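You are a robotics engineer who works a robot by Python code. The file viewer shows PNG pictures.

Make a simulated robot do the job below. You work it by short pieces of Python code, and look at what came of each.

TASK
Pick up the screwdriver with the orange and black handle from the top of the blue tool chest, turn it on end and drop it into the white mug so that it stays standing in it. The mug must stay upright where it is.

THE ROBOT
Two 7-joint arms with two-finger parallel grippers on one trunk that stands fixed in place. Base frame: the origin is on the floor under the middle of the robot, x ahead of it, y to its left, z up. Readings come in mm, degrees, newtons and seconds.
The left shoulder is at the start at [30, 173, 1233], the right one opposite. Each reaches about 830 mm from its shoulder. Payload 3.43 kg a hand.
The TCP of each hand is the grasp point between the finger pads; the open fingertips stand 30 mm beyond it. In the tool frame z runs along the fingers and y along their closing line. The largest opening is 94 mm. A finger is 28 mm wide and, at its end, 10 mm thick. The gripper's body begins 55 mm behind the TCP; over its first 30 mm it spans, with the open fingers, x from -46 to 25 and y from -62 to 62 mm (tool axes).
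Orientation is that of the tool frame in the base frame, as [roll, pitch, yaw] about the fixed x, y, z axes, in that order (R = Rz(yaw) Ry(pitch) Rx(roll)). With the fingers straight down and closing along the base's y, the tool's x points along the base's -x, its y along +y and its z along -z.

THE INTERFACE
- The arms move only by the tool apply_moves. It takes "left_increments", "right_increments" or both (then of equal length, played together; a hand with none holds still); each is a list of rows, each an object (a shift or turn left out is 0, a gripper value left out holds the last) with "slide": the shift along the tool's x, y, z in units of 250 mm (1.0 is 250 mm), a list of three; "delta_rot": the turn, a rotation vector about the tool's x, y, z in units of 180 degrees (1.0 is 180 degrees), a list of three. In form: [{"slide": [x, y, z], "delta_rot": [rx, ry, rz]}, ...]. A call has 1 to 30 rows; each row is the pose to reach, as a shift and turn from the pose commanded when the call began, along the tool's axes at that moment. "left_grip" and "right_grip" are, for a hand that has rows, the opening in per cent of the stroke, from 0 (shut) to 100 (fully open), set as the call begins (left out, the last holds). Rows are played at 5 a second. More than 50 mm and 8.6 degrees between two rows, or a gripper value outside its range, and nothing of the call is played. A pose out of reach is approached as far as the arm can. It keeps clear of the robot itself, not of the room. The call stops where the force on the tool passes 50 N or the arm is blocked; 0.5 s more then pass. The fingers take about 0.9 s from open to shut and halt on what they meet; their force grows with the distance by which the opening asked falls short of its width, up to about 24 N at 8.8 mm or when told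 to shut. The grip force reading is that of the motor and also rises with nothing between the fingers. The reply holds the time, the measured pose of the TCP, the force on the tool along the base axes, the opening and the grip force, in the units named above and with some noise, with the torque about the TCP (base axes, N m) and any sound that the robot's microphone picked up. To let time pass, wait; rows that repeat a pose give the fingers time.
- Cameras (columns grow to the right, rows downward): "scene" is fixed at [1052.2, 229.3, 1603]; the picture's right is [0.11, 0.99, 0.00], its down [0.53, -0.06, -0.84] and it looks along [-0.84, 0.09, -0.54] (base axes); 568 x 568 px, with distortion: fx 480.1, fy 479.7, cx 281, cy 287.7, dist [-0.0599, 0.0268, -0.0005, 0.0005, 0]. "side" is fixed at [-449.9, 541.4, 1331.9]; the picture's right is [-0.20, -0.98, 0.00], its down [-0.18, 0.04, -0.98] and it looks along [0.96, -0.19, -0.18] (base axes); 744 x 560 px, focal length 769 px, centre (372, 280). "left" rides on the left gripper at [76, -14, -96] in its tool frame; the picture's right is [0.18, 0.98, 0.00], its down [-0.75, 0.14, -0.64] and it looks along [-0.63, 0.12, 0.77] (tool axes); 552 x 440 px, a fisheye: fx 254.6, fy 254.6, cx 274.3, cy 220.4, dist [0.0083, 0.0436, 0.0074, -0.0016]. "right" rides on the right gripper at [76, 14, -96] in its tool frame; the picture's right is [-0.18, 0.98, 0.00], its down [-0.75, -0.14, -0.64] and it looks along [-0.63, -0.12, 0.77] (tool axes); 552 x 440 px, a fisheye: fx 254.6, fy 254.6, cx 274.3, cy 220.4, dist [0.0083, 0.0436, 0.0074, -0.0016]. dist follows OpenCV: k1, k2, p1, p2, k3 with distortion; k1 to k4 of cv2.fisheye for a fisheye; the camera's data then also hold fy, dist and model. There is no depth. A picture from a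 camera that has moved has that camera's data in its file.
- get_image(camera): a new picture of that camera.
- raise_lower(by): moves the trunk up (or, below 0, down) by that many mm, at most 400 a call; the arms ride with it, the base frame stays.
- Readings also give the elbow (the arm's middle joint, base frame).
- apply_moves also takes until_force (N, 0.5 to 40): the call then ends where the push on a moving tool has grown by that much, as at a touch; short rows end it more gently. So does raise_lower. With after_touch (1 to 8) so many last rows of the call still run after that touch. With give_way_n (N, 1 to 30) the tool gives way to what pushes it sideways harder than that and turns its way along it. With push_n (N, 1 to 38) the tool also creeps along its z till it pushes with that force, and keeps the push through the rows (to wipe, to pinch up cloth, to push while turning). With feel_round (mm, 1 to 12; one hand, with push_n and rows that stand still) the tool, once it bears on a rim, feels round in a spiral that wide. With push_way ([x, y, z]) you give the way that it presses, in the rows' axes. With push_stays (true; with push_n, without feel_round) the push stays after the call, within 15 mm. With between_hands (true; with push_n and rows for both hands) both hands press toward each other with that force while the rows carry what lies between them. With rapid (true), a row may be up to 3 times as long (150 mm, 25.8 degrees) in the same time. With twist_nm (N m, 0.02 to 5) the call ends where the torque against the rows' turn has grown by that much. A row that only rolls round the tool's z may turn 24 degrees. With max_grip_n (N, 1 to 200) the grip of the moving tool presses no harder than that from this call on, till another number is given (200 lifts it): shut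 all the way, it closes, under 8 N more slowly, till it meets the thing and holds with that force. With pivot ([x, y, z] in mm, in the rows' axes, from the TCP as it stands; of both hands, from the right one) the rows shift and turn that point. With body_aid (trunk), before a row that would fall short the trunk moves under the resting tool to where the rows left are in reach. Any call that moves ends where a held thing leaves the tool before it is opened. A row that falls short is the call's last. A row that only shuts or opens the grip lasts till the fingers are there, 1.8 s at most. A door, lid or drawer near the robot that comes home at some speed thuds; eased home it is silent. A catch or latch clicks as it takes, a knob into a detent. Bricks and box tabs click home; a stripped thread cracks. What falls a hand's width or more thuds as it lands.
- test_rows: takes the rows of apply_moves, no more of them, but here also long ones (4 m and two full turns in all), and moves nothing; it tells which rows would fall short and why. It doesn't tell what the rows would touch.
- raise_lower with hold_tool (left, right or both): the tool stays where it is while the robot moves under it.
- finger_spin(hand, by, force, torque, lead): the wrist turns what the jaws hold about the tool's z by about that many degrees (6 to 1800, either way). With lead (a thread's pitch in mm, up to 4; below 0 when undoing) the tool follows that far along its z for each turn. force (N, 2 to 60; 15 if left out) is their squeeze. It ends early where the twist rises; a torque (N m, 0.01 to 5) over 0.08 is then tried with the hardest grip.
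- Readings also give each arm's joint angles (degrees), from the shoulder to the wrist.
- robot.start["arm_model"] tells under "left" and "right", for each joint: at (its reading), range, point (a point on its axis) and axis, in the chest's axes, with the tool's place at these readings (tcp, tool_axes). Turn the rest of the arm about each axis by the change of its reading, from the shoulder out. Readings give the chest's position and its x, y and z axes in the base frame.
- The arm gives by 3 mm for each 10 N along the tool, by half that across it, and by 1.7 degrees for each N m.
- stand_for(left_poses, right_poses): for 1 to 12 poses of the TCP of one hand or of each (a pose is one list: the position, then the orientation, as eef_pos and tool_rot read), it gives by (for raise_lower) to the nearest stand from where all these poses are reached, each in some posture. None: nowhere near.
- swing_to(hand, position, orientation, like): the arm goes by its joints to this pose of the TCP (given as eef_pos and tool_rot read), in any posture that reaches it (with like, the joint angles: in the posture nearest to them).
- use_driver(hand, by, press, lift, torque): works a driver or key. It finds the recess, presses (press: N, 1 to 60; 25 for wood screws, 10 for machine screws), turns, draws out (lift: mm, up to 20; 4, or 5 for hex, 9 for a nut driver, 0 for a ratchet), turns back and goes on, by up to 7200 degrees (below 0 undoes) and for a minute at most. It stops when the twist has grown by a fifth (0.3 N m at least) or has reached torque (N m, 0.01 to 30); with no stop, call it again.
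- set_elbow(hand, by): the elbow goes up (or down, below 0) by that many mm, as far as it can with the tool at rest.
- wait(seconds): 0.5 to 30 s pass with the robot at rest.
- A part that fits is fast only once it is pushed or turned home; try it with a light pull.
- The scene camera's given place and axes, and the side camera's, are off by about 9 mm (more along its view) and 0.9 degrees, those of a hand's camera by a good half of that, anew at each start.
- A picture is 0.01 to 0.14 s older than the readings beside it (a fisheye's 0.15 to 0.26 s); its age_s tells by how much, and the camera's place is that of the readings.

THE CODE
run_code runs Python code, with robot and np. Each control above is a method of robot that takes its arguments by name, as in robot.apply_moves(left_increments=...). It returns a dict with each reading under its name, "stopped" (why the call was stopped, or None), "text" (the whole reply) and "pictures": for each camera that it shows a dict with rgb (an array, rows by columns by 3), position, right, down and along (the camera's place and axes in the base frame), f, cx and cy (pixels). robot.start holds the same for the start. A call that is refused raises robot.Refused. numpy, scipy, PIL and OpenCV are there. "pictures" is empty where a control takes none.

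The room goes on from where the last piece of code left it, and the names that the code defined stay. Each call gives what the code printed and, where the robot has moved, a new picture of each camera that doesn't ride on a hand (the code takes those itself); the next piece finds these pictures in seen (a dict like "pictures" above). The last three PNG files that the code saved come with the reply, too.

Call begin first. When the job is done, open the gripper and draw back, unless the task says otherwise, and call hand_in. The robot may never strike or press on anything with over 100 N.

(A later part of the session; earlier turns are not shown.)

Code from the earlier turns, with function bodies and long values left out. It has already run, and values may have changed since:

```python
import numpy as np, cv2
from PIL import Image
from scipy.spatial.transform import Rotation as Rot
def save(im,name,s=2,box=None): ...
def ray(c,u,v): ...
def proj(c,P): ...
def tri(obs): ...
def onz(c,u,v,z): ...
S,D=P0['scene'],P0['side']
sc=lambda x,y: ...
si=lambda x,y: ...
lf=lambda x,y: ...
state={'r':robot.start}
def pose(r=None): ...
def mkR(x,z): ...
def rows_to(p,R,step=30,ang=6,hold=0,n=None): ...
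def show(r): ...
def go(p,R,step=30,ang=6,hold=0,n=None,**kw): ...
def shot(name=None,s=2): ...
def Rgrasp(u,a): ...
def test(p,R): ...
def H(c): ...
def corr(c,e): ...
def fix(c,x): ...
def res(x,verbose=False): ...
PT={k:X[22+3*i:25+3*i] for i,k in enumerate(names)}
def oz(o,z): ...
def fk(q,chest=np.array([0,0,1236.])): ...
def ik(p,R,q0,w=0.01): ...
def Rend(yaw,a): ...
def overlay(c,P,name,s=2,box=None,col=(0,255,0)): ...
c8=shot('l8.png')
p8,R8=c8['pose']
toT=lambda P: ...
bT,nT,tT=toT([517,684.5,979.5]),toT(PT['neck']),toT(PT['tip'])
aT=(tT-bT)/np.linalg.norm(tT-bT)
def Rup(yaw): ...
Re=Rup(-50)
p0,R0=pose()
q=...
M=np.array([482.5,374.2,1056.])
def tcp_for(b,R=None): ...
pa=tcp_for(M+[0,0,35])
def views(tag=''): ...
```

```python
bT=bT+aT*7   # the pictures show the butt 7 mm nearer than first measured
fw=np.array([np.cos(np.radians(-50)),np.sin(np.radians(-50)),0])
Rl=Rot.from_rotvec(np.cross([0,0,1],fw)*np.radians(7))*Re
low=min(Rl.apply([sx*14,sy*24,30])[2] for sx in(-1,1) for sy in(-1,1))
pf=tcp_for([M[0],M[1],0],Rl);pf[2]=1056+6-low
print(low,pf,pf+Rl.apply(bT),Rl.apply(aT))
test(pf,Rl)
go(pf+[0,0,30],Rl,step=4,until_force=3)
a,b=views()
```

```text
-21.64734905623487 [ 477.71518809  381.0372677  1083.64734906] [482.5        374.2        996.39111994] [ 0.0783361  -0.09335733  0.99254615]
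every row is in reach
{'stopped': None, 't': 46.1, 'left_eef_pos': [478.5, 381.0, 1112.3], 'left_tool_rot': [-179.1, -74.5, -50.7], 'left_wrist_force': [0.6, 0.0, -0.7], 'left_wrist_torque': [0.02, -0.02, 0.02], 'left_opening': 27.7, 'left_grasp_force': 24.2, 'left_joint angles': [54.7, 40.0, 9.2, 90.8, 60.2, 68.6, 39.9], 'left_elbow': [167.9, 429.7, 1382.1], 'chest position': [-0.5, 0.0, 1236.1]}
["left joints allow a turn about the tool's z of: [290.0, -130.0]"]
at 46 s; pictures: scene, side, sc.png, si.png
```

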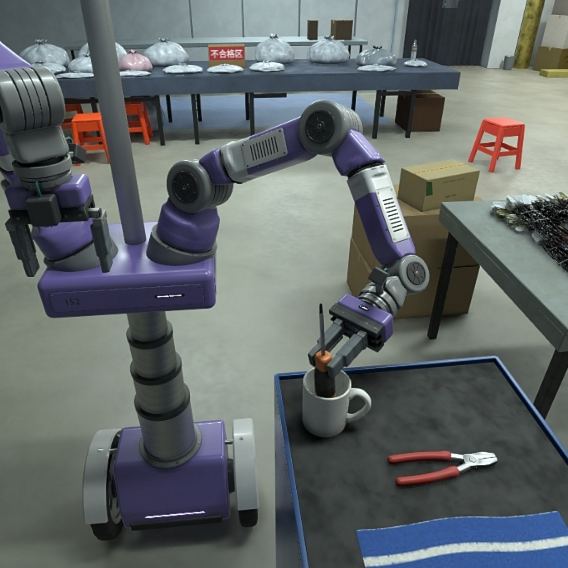

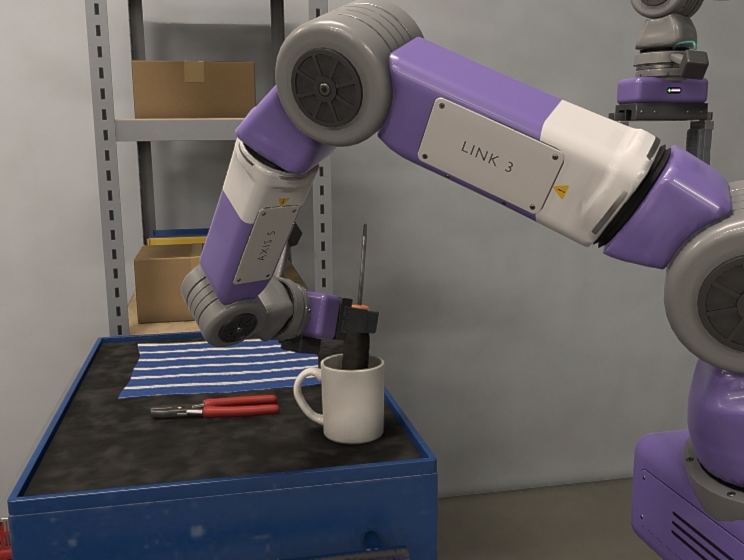

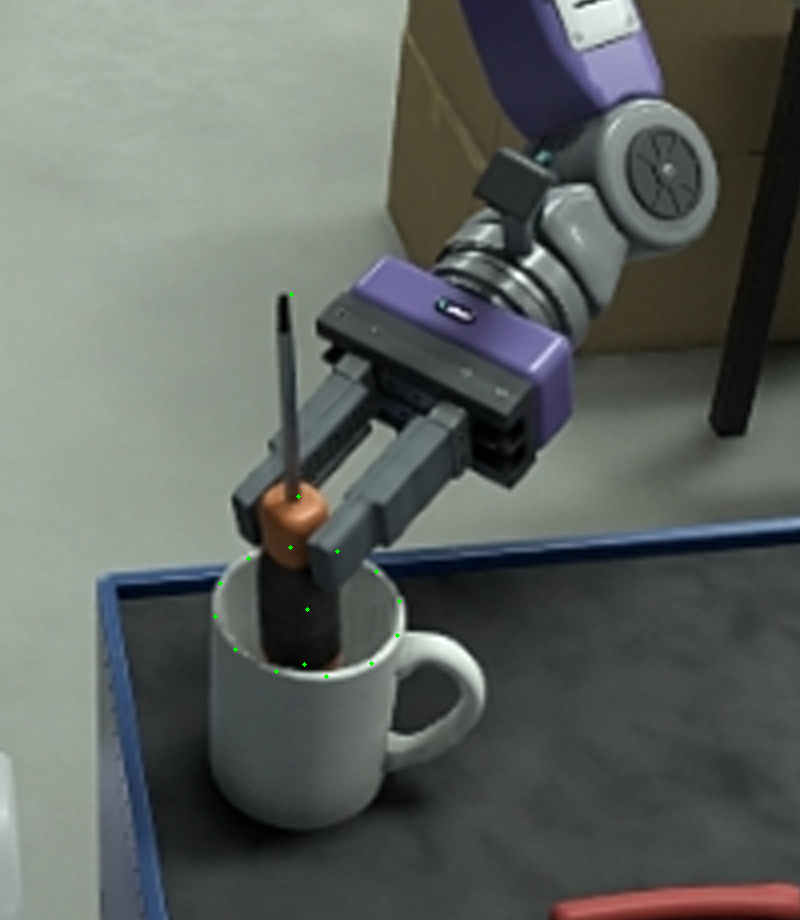

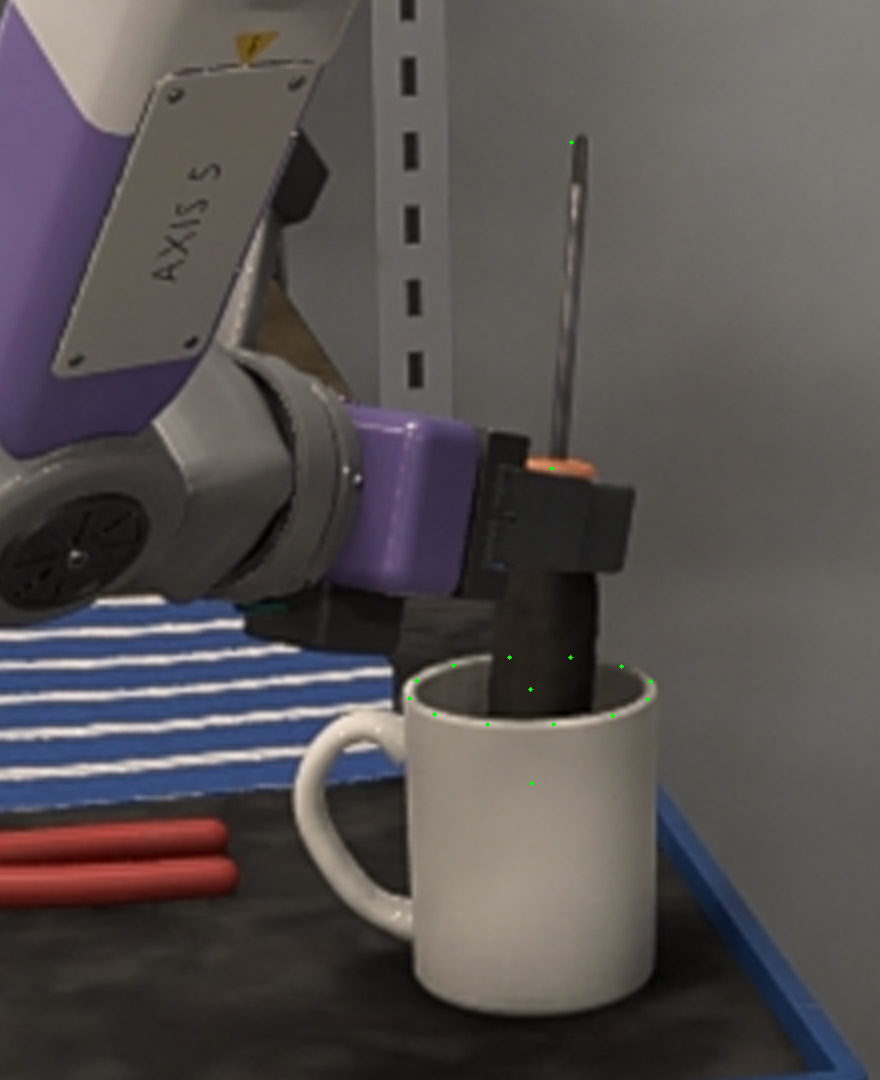

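```python
go(pf+[0,0,-1],Rl,step=2.5,until_force=2.5)
c12=shot('l12.png');show(state['r']);a,b=views()
```

```text
{'stopped': None, 't': 49.0, 'left_eef_pos': [477.7, 383.9, 1082.8], 'left_tool_rot': [-178.9, -74.4, -51.3], 'left_wrist_force': [0.3, 0.0, -1.1], 'left_wrist_torque': [0.03, 0.02, 0.04], 'left_opening': 27.7, 'left_grasp_force': 24.0, 'left_joint angles': [55.2, 44.2, 8.8, 88.8, 59.7, 68.4, 37.4], 'left_elbow': [176.8, 434.0, 1361.5], 'chest position': [-0.5, 0.2, 1236.1]}
["left joints allow a turn about the tool's z of: [290.0, -140.0]"]
{'stopped': None, 't': 49.5, 'left_eef_pos': [477.7, 383.7, 1083.1], 'left_tool_rot': [-178.8, -74.5, -51.2], 'left_wrist_force': [-0.4, 0.3, -1.0], 'left_wrist_torque': [-0.01, -0.02, 0.02], 'left_opening': 27.7, 'left_grasp_force': 23.9, 'left_joint angles': [55.2, 44.1, 8.8, 88.9, 59.8, 68.4, 37.4], 'left_elbow': [176.8, 434.0, 1361.5], 'chest position': [-0.5, 0.1, 1236.1]}
at 50 s; pictures: scene, side, l12.png, sc.png, si.png
```

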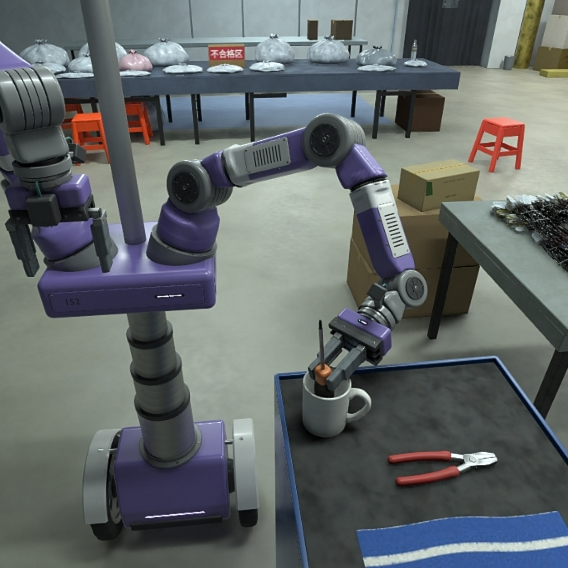

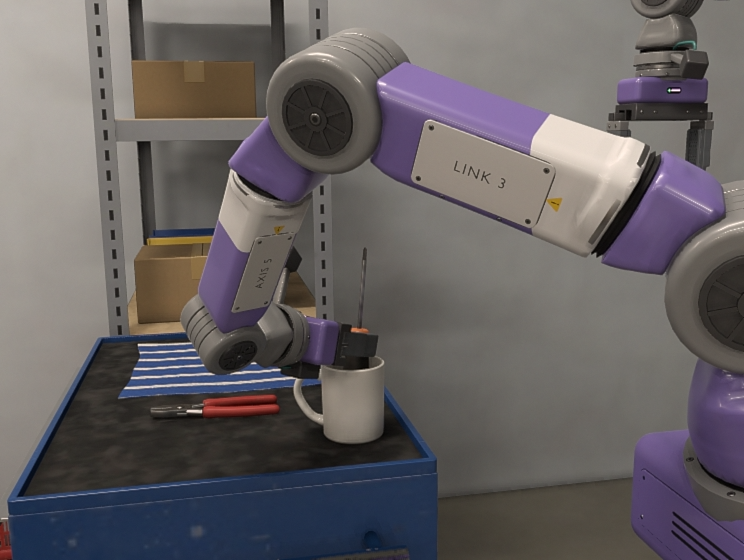

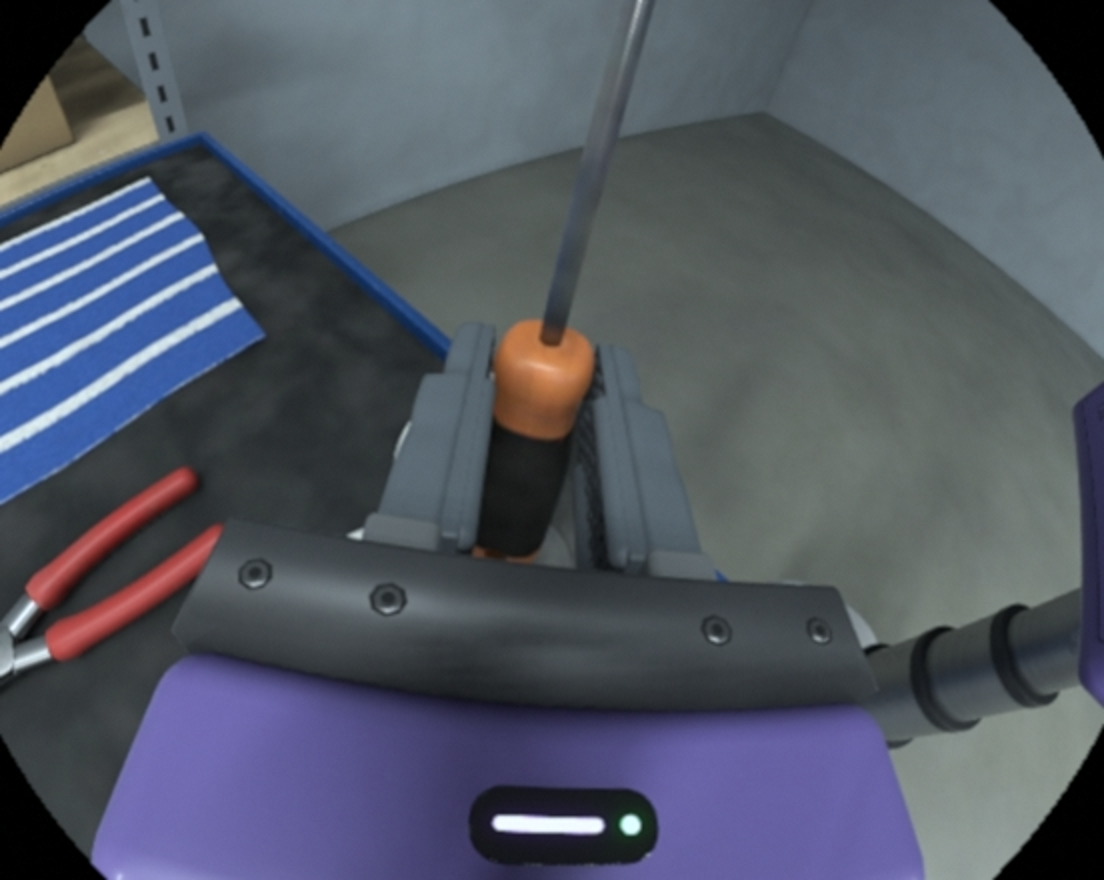

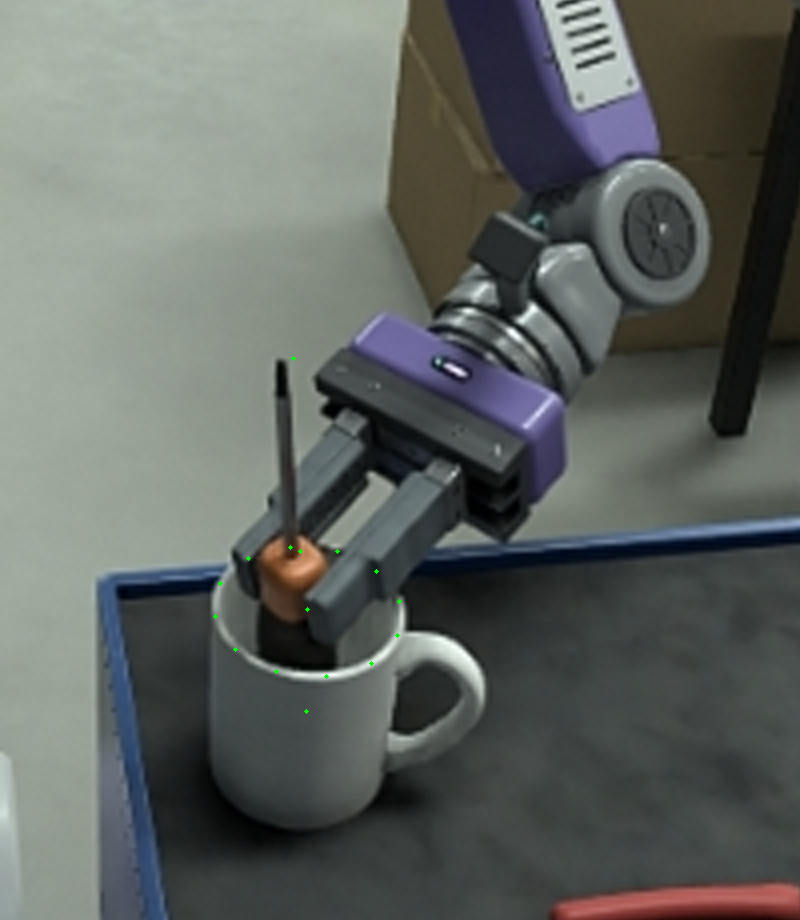

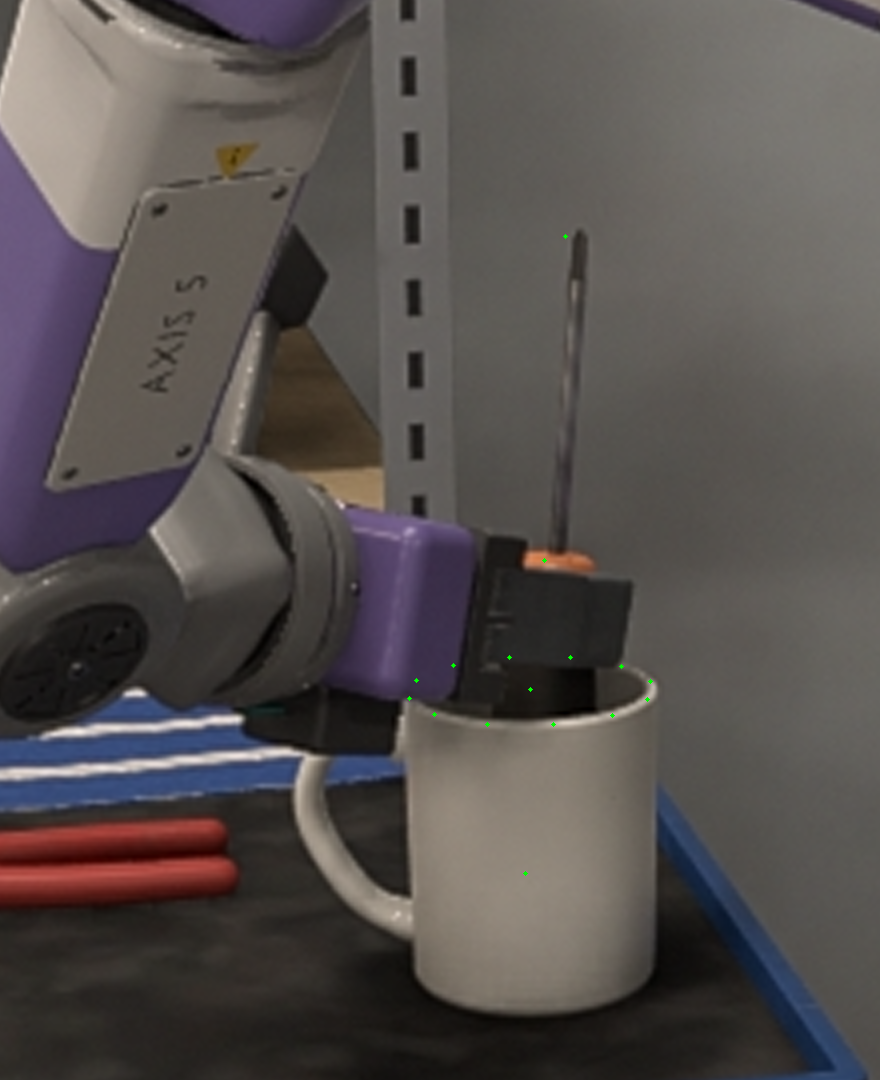

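```python
r=robot.apply_moves(left_increments=[{}]*8,left_grip=45);state['r']=r;show(r)
r=robot.wait(seconds=1.0);state['r']=r;show(r)
c13=shot('l13.png');a,b=views()
```

```text
{'stopped': None, 't': 51.7, 'left_eef_pos': [477.6, 383.7, 1083.1], 'left_tool_rot': [-178.8, -74.5, -51.3], 'left_wrist_force': [0.4, 0.1, -0.3], 'left_wrist_torque': [0.0, 0.02, -0.02], 'left_opening': 42.9, 'left_grasp_force': 0.1, 'left_joint angles': [55.2, 44.1, 8.8, 88.9, 59.8, 68.4, 37.4], 'left_elbow': [176.8, 434.0, 1361.5], 'chest position': [-0.6, 0.0, 1236.1]}
["left joints allow a turn about the tool's z of: [290.0, -140.0]"]
{'stopped': None, 't': 52.7, 'left_eef_pos': [477.6, 383.7, 1083.1], 'left_tool_rot': [-178.8, -74.5, -51.3], 'left_wrist_force': [-0.2, -1.1, 1.0], 'left_wrist_torque': [0.02, 0.0, -0.04], 'left_opening': 42.9, 'left_grasp_force': 0.1, 'left_joint angles': [55.2, 44.1, 8.8, 88.9, 59.8, 68.4, 37.4], 'left_elbow': [176.8, 434.0, 1361.5], 'chest position': [-0.6, 0.0, 1236.1]}
at 53 s; pictures: scene, side, l13.png, sc.png, si.png
```

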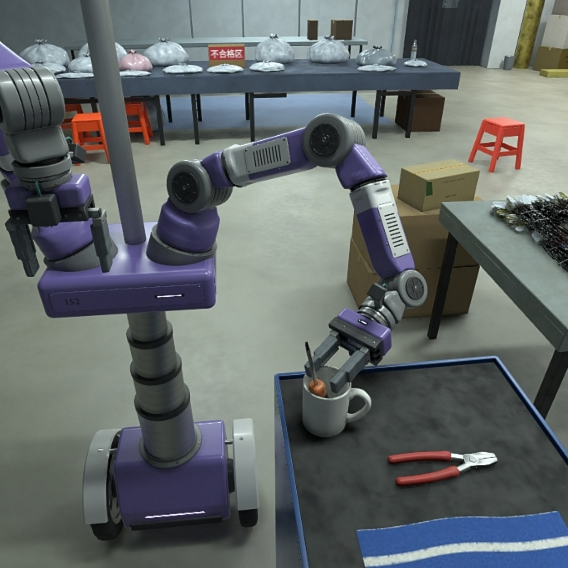

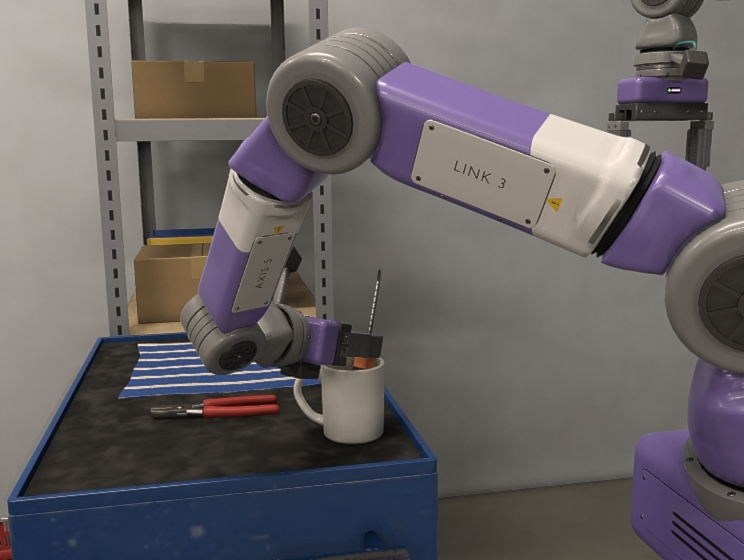

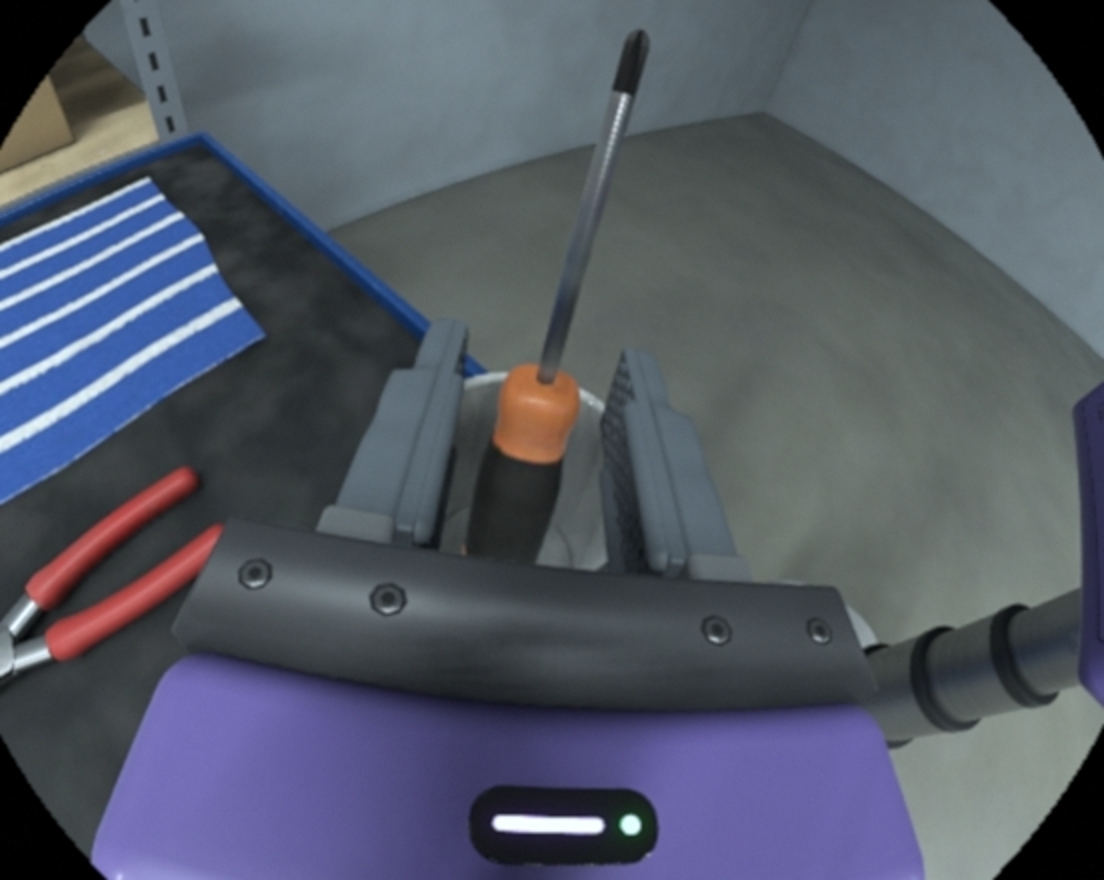

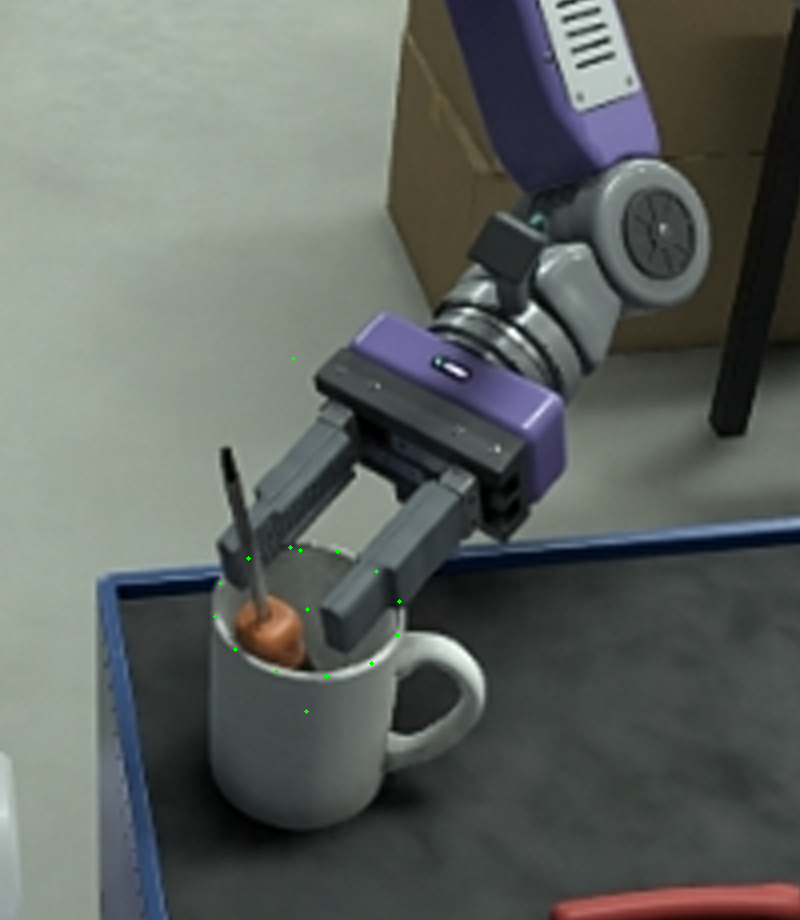

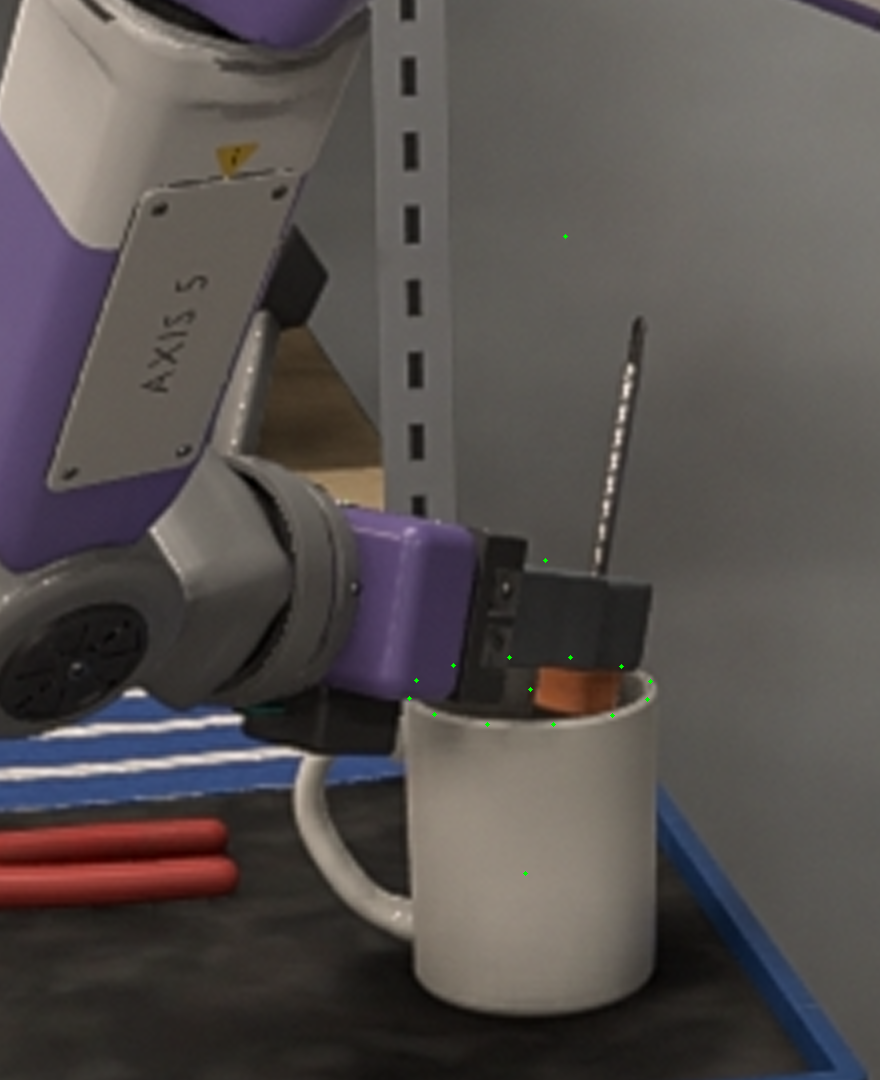

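```python
p,R=pose()
go(p-fw*50+[0,0,35],R,step=6)
go(p-fw*110+[0,0,130],R,step=20,left_grip=100)
a1=robot.get_image(camera='side')['pictures']['side']
r=robot.wait(seconds=6);state['r']=r;show(r)
c14=shot('l14.png')
a=robot.get_image(camera='scene')['pictures']['scene'];b=robot.get_image(camera='side')['pictures']['side']
ring=[M+38.4*np.array([np.cos(t),np.sin(t),0]) for t in np.linspace(0,2*np.pi,12,endpoint=False)]
overlay(a,ring,'sc.png',4,(268,320,568,568))
Image.fromarray(np.hstack([cv2.resize(c['rgb'][250:470,270:420],None,fx=3,fy=3,interpolation=cv2.INTER_CUBIC) for c in (D,a1,b)])).save('si.png')
```

```text
{'stopped': None, 't': 55.8, 'left_eef_pos': [445.6, 419.8, 1118.9], 'left_tool_rot': [-178.7, -74.4, -51.3], 'left_wrist_force': [0.7, 0.2, -0.3], 'left_wrist_torque': [0.01, 0.01, 0.0], 'left_opening': 42.9, 'left_grasp_force': 0.1, 'left_joint angles': [58.7, 39.0, 7.2, 88.2, 57.3, 75.2, 40.6], 'left_elbow': [154.1, 431.8, 1385.5], 'chest position': [-0.6, 0.0, 1236.1]}
["left joints allow a turn about the tool's z of: [290.0, -130.0]"]
{'stopped': None, 't': 57.5, 'left_eef_pos': [406.0, 467.3, 1213.4], 'left_tool_rot': [-178.7, -74.4, -51.2], 'left_wrist_force': [-0.5, 0.0, 0.1], 'left_wrist_torque': [0.01, -0.02, 0.0], 'left_opening': 93.3, 'left_grasp_force': 0.1, 'left_joint angles': [62.4, 29.4, 5.6, 83.1, 55.2, 87.3, 50.5], 'left_elbow': [118.1, 419.9, 1427.6], 'chest position': [-0.6, 0.0, 1236.1]}
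["left joints allow a turn about the tool's z of: [300.0, -120.0]"]
{'stopped': None, 't': 63.5, 'left_eef_pos': [406.3, 467.1, 1213.0], 'left_tool_rot': [-178.6, -74.5, -51.3], 'left_wrist_force': [-0.4, 0.3, -0.4], 'left_wrist_torque': [0.01, -0.03, 0.01], 'left_opening': 93.3, 'left_grasp_force': 0.2, 'left_joint angles': [62.4, 29.4, 5.6, 83.1, 55.2, 87.3, 50.4], 'left_elbow': [121.3, 421.5, 1426.4], 'chest position': [-0.6, 0.0, 1236.1]}
at 64 s; pictures: scene, side, l14.png, sc.png, si.png
```

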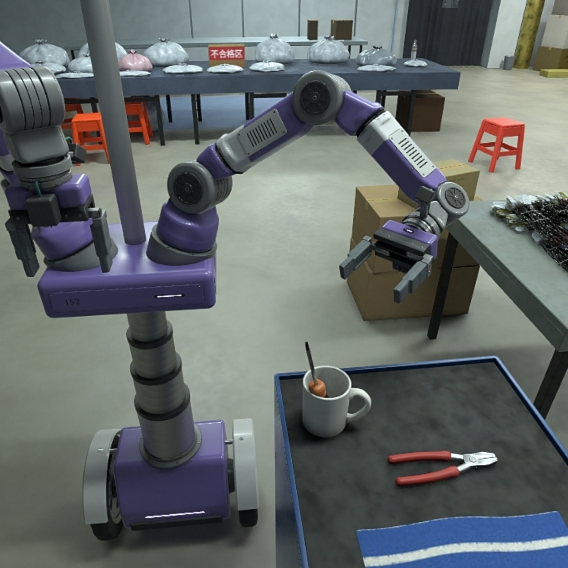

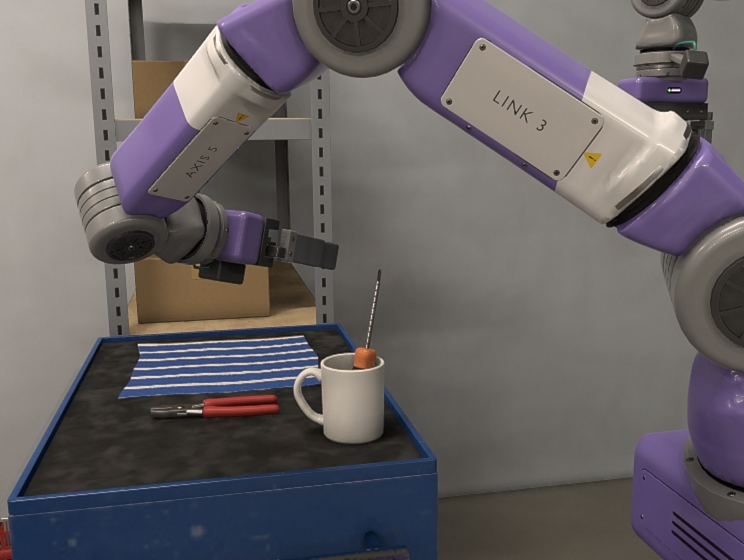

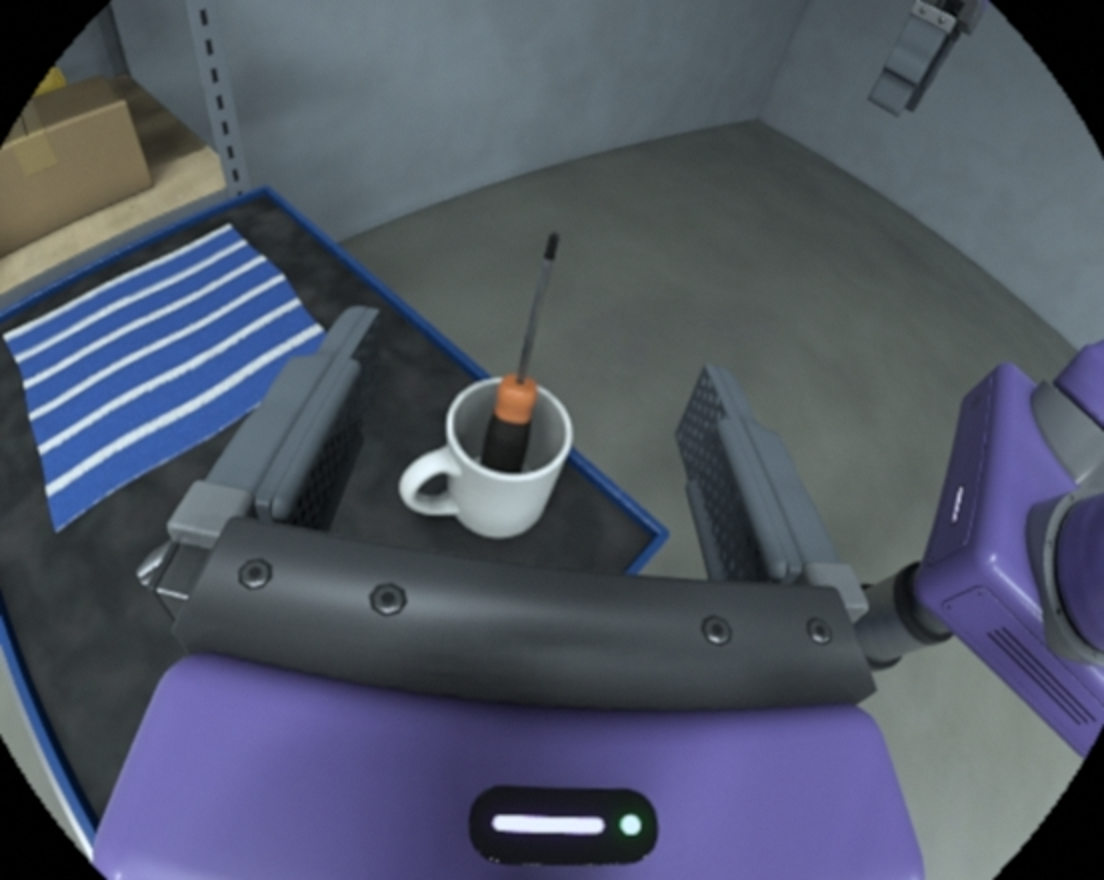

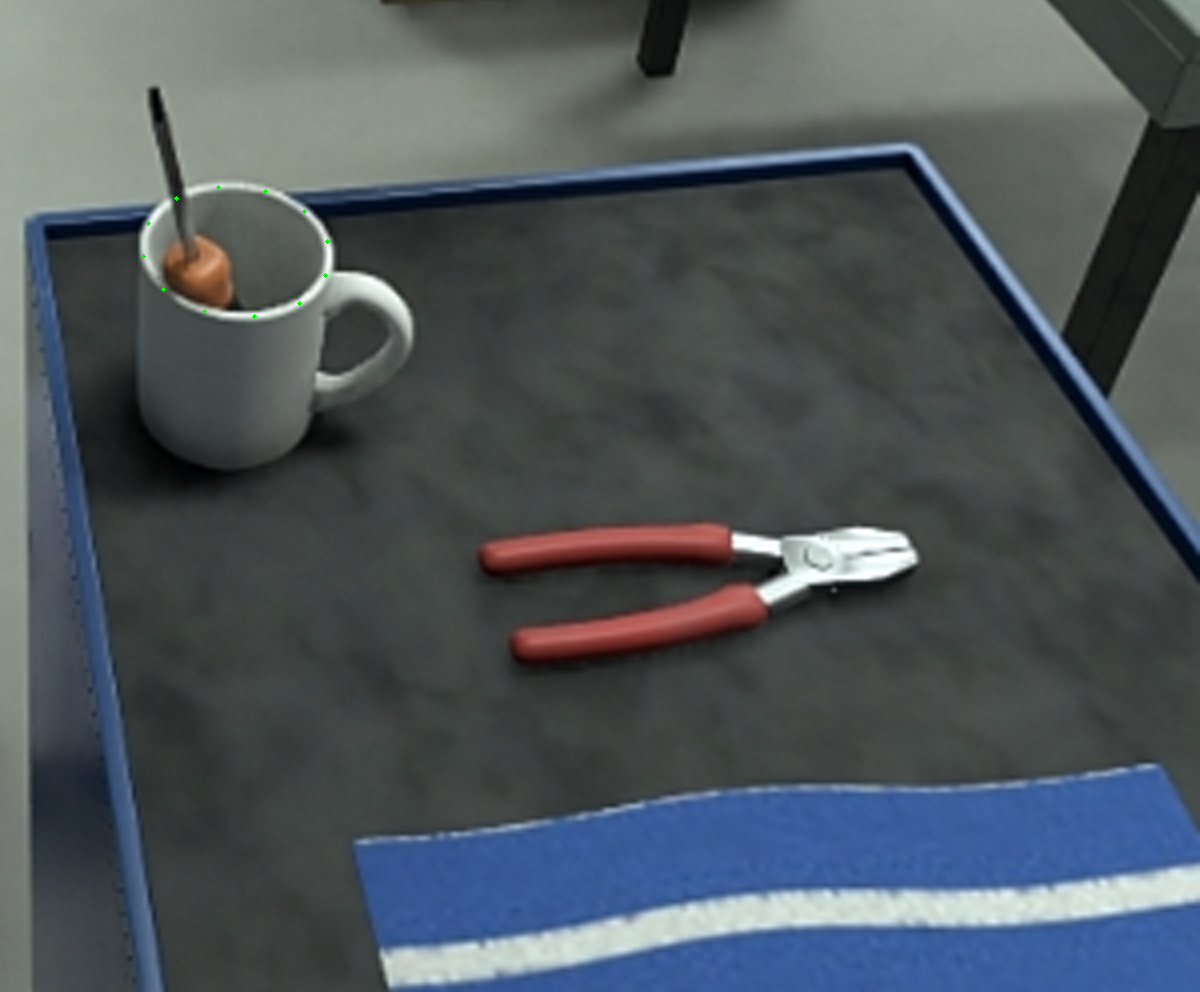

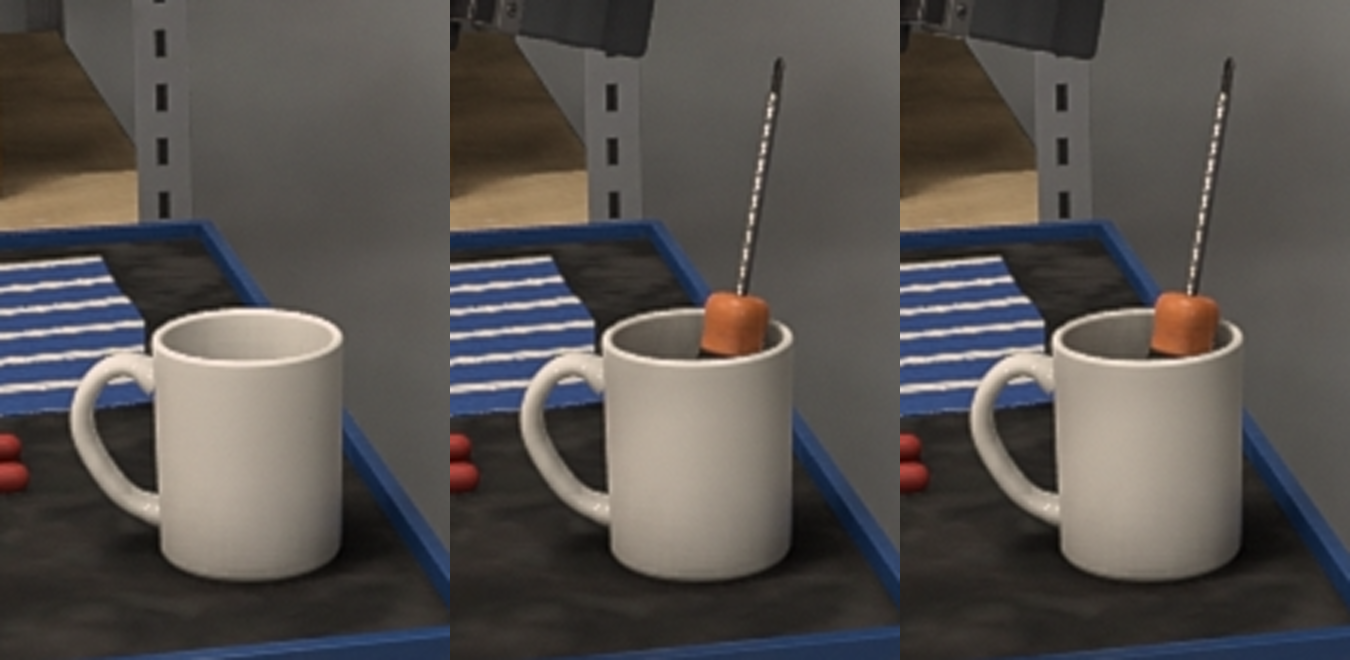

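Request:
hand_in()

```text
Handed in.
```

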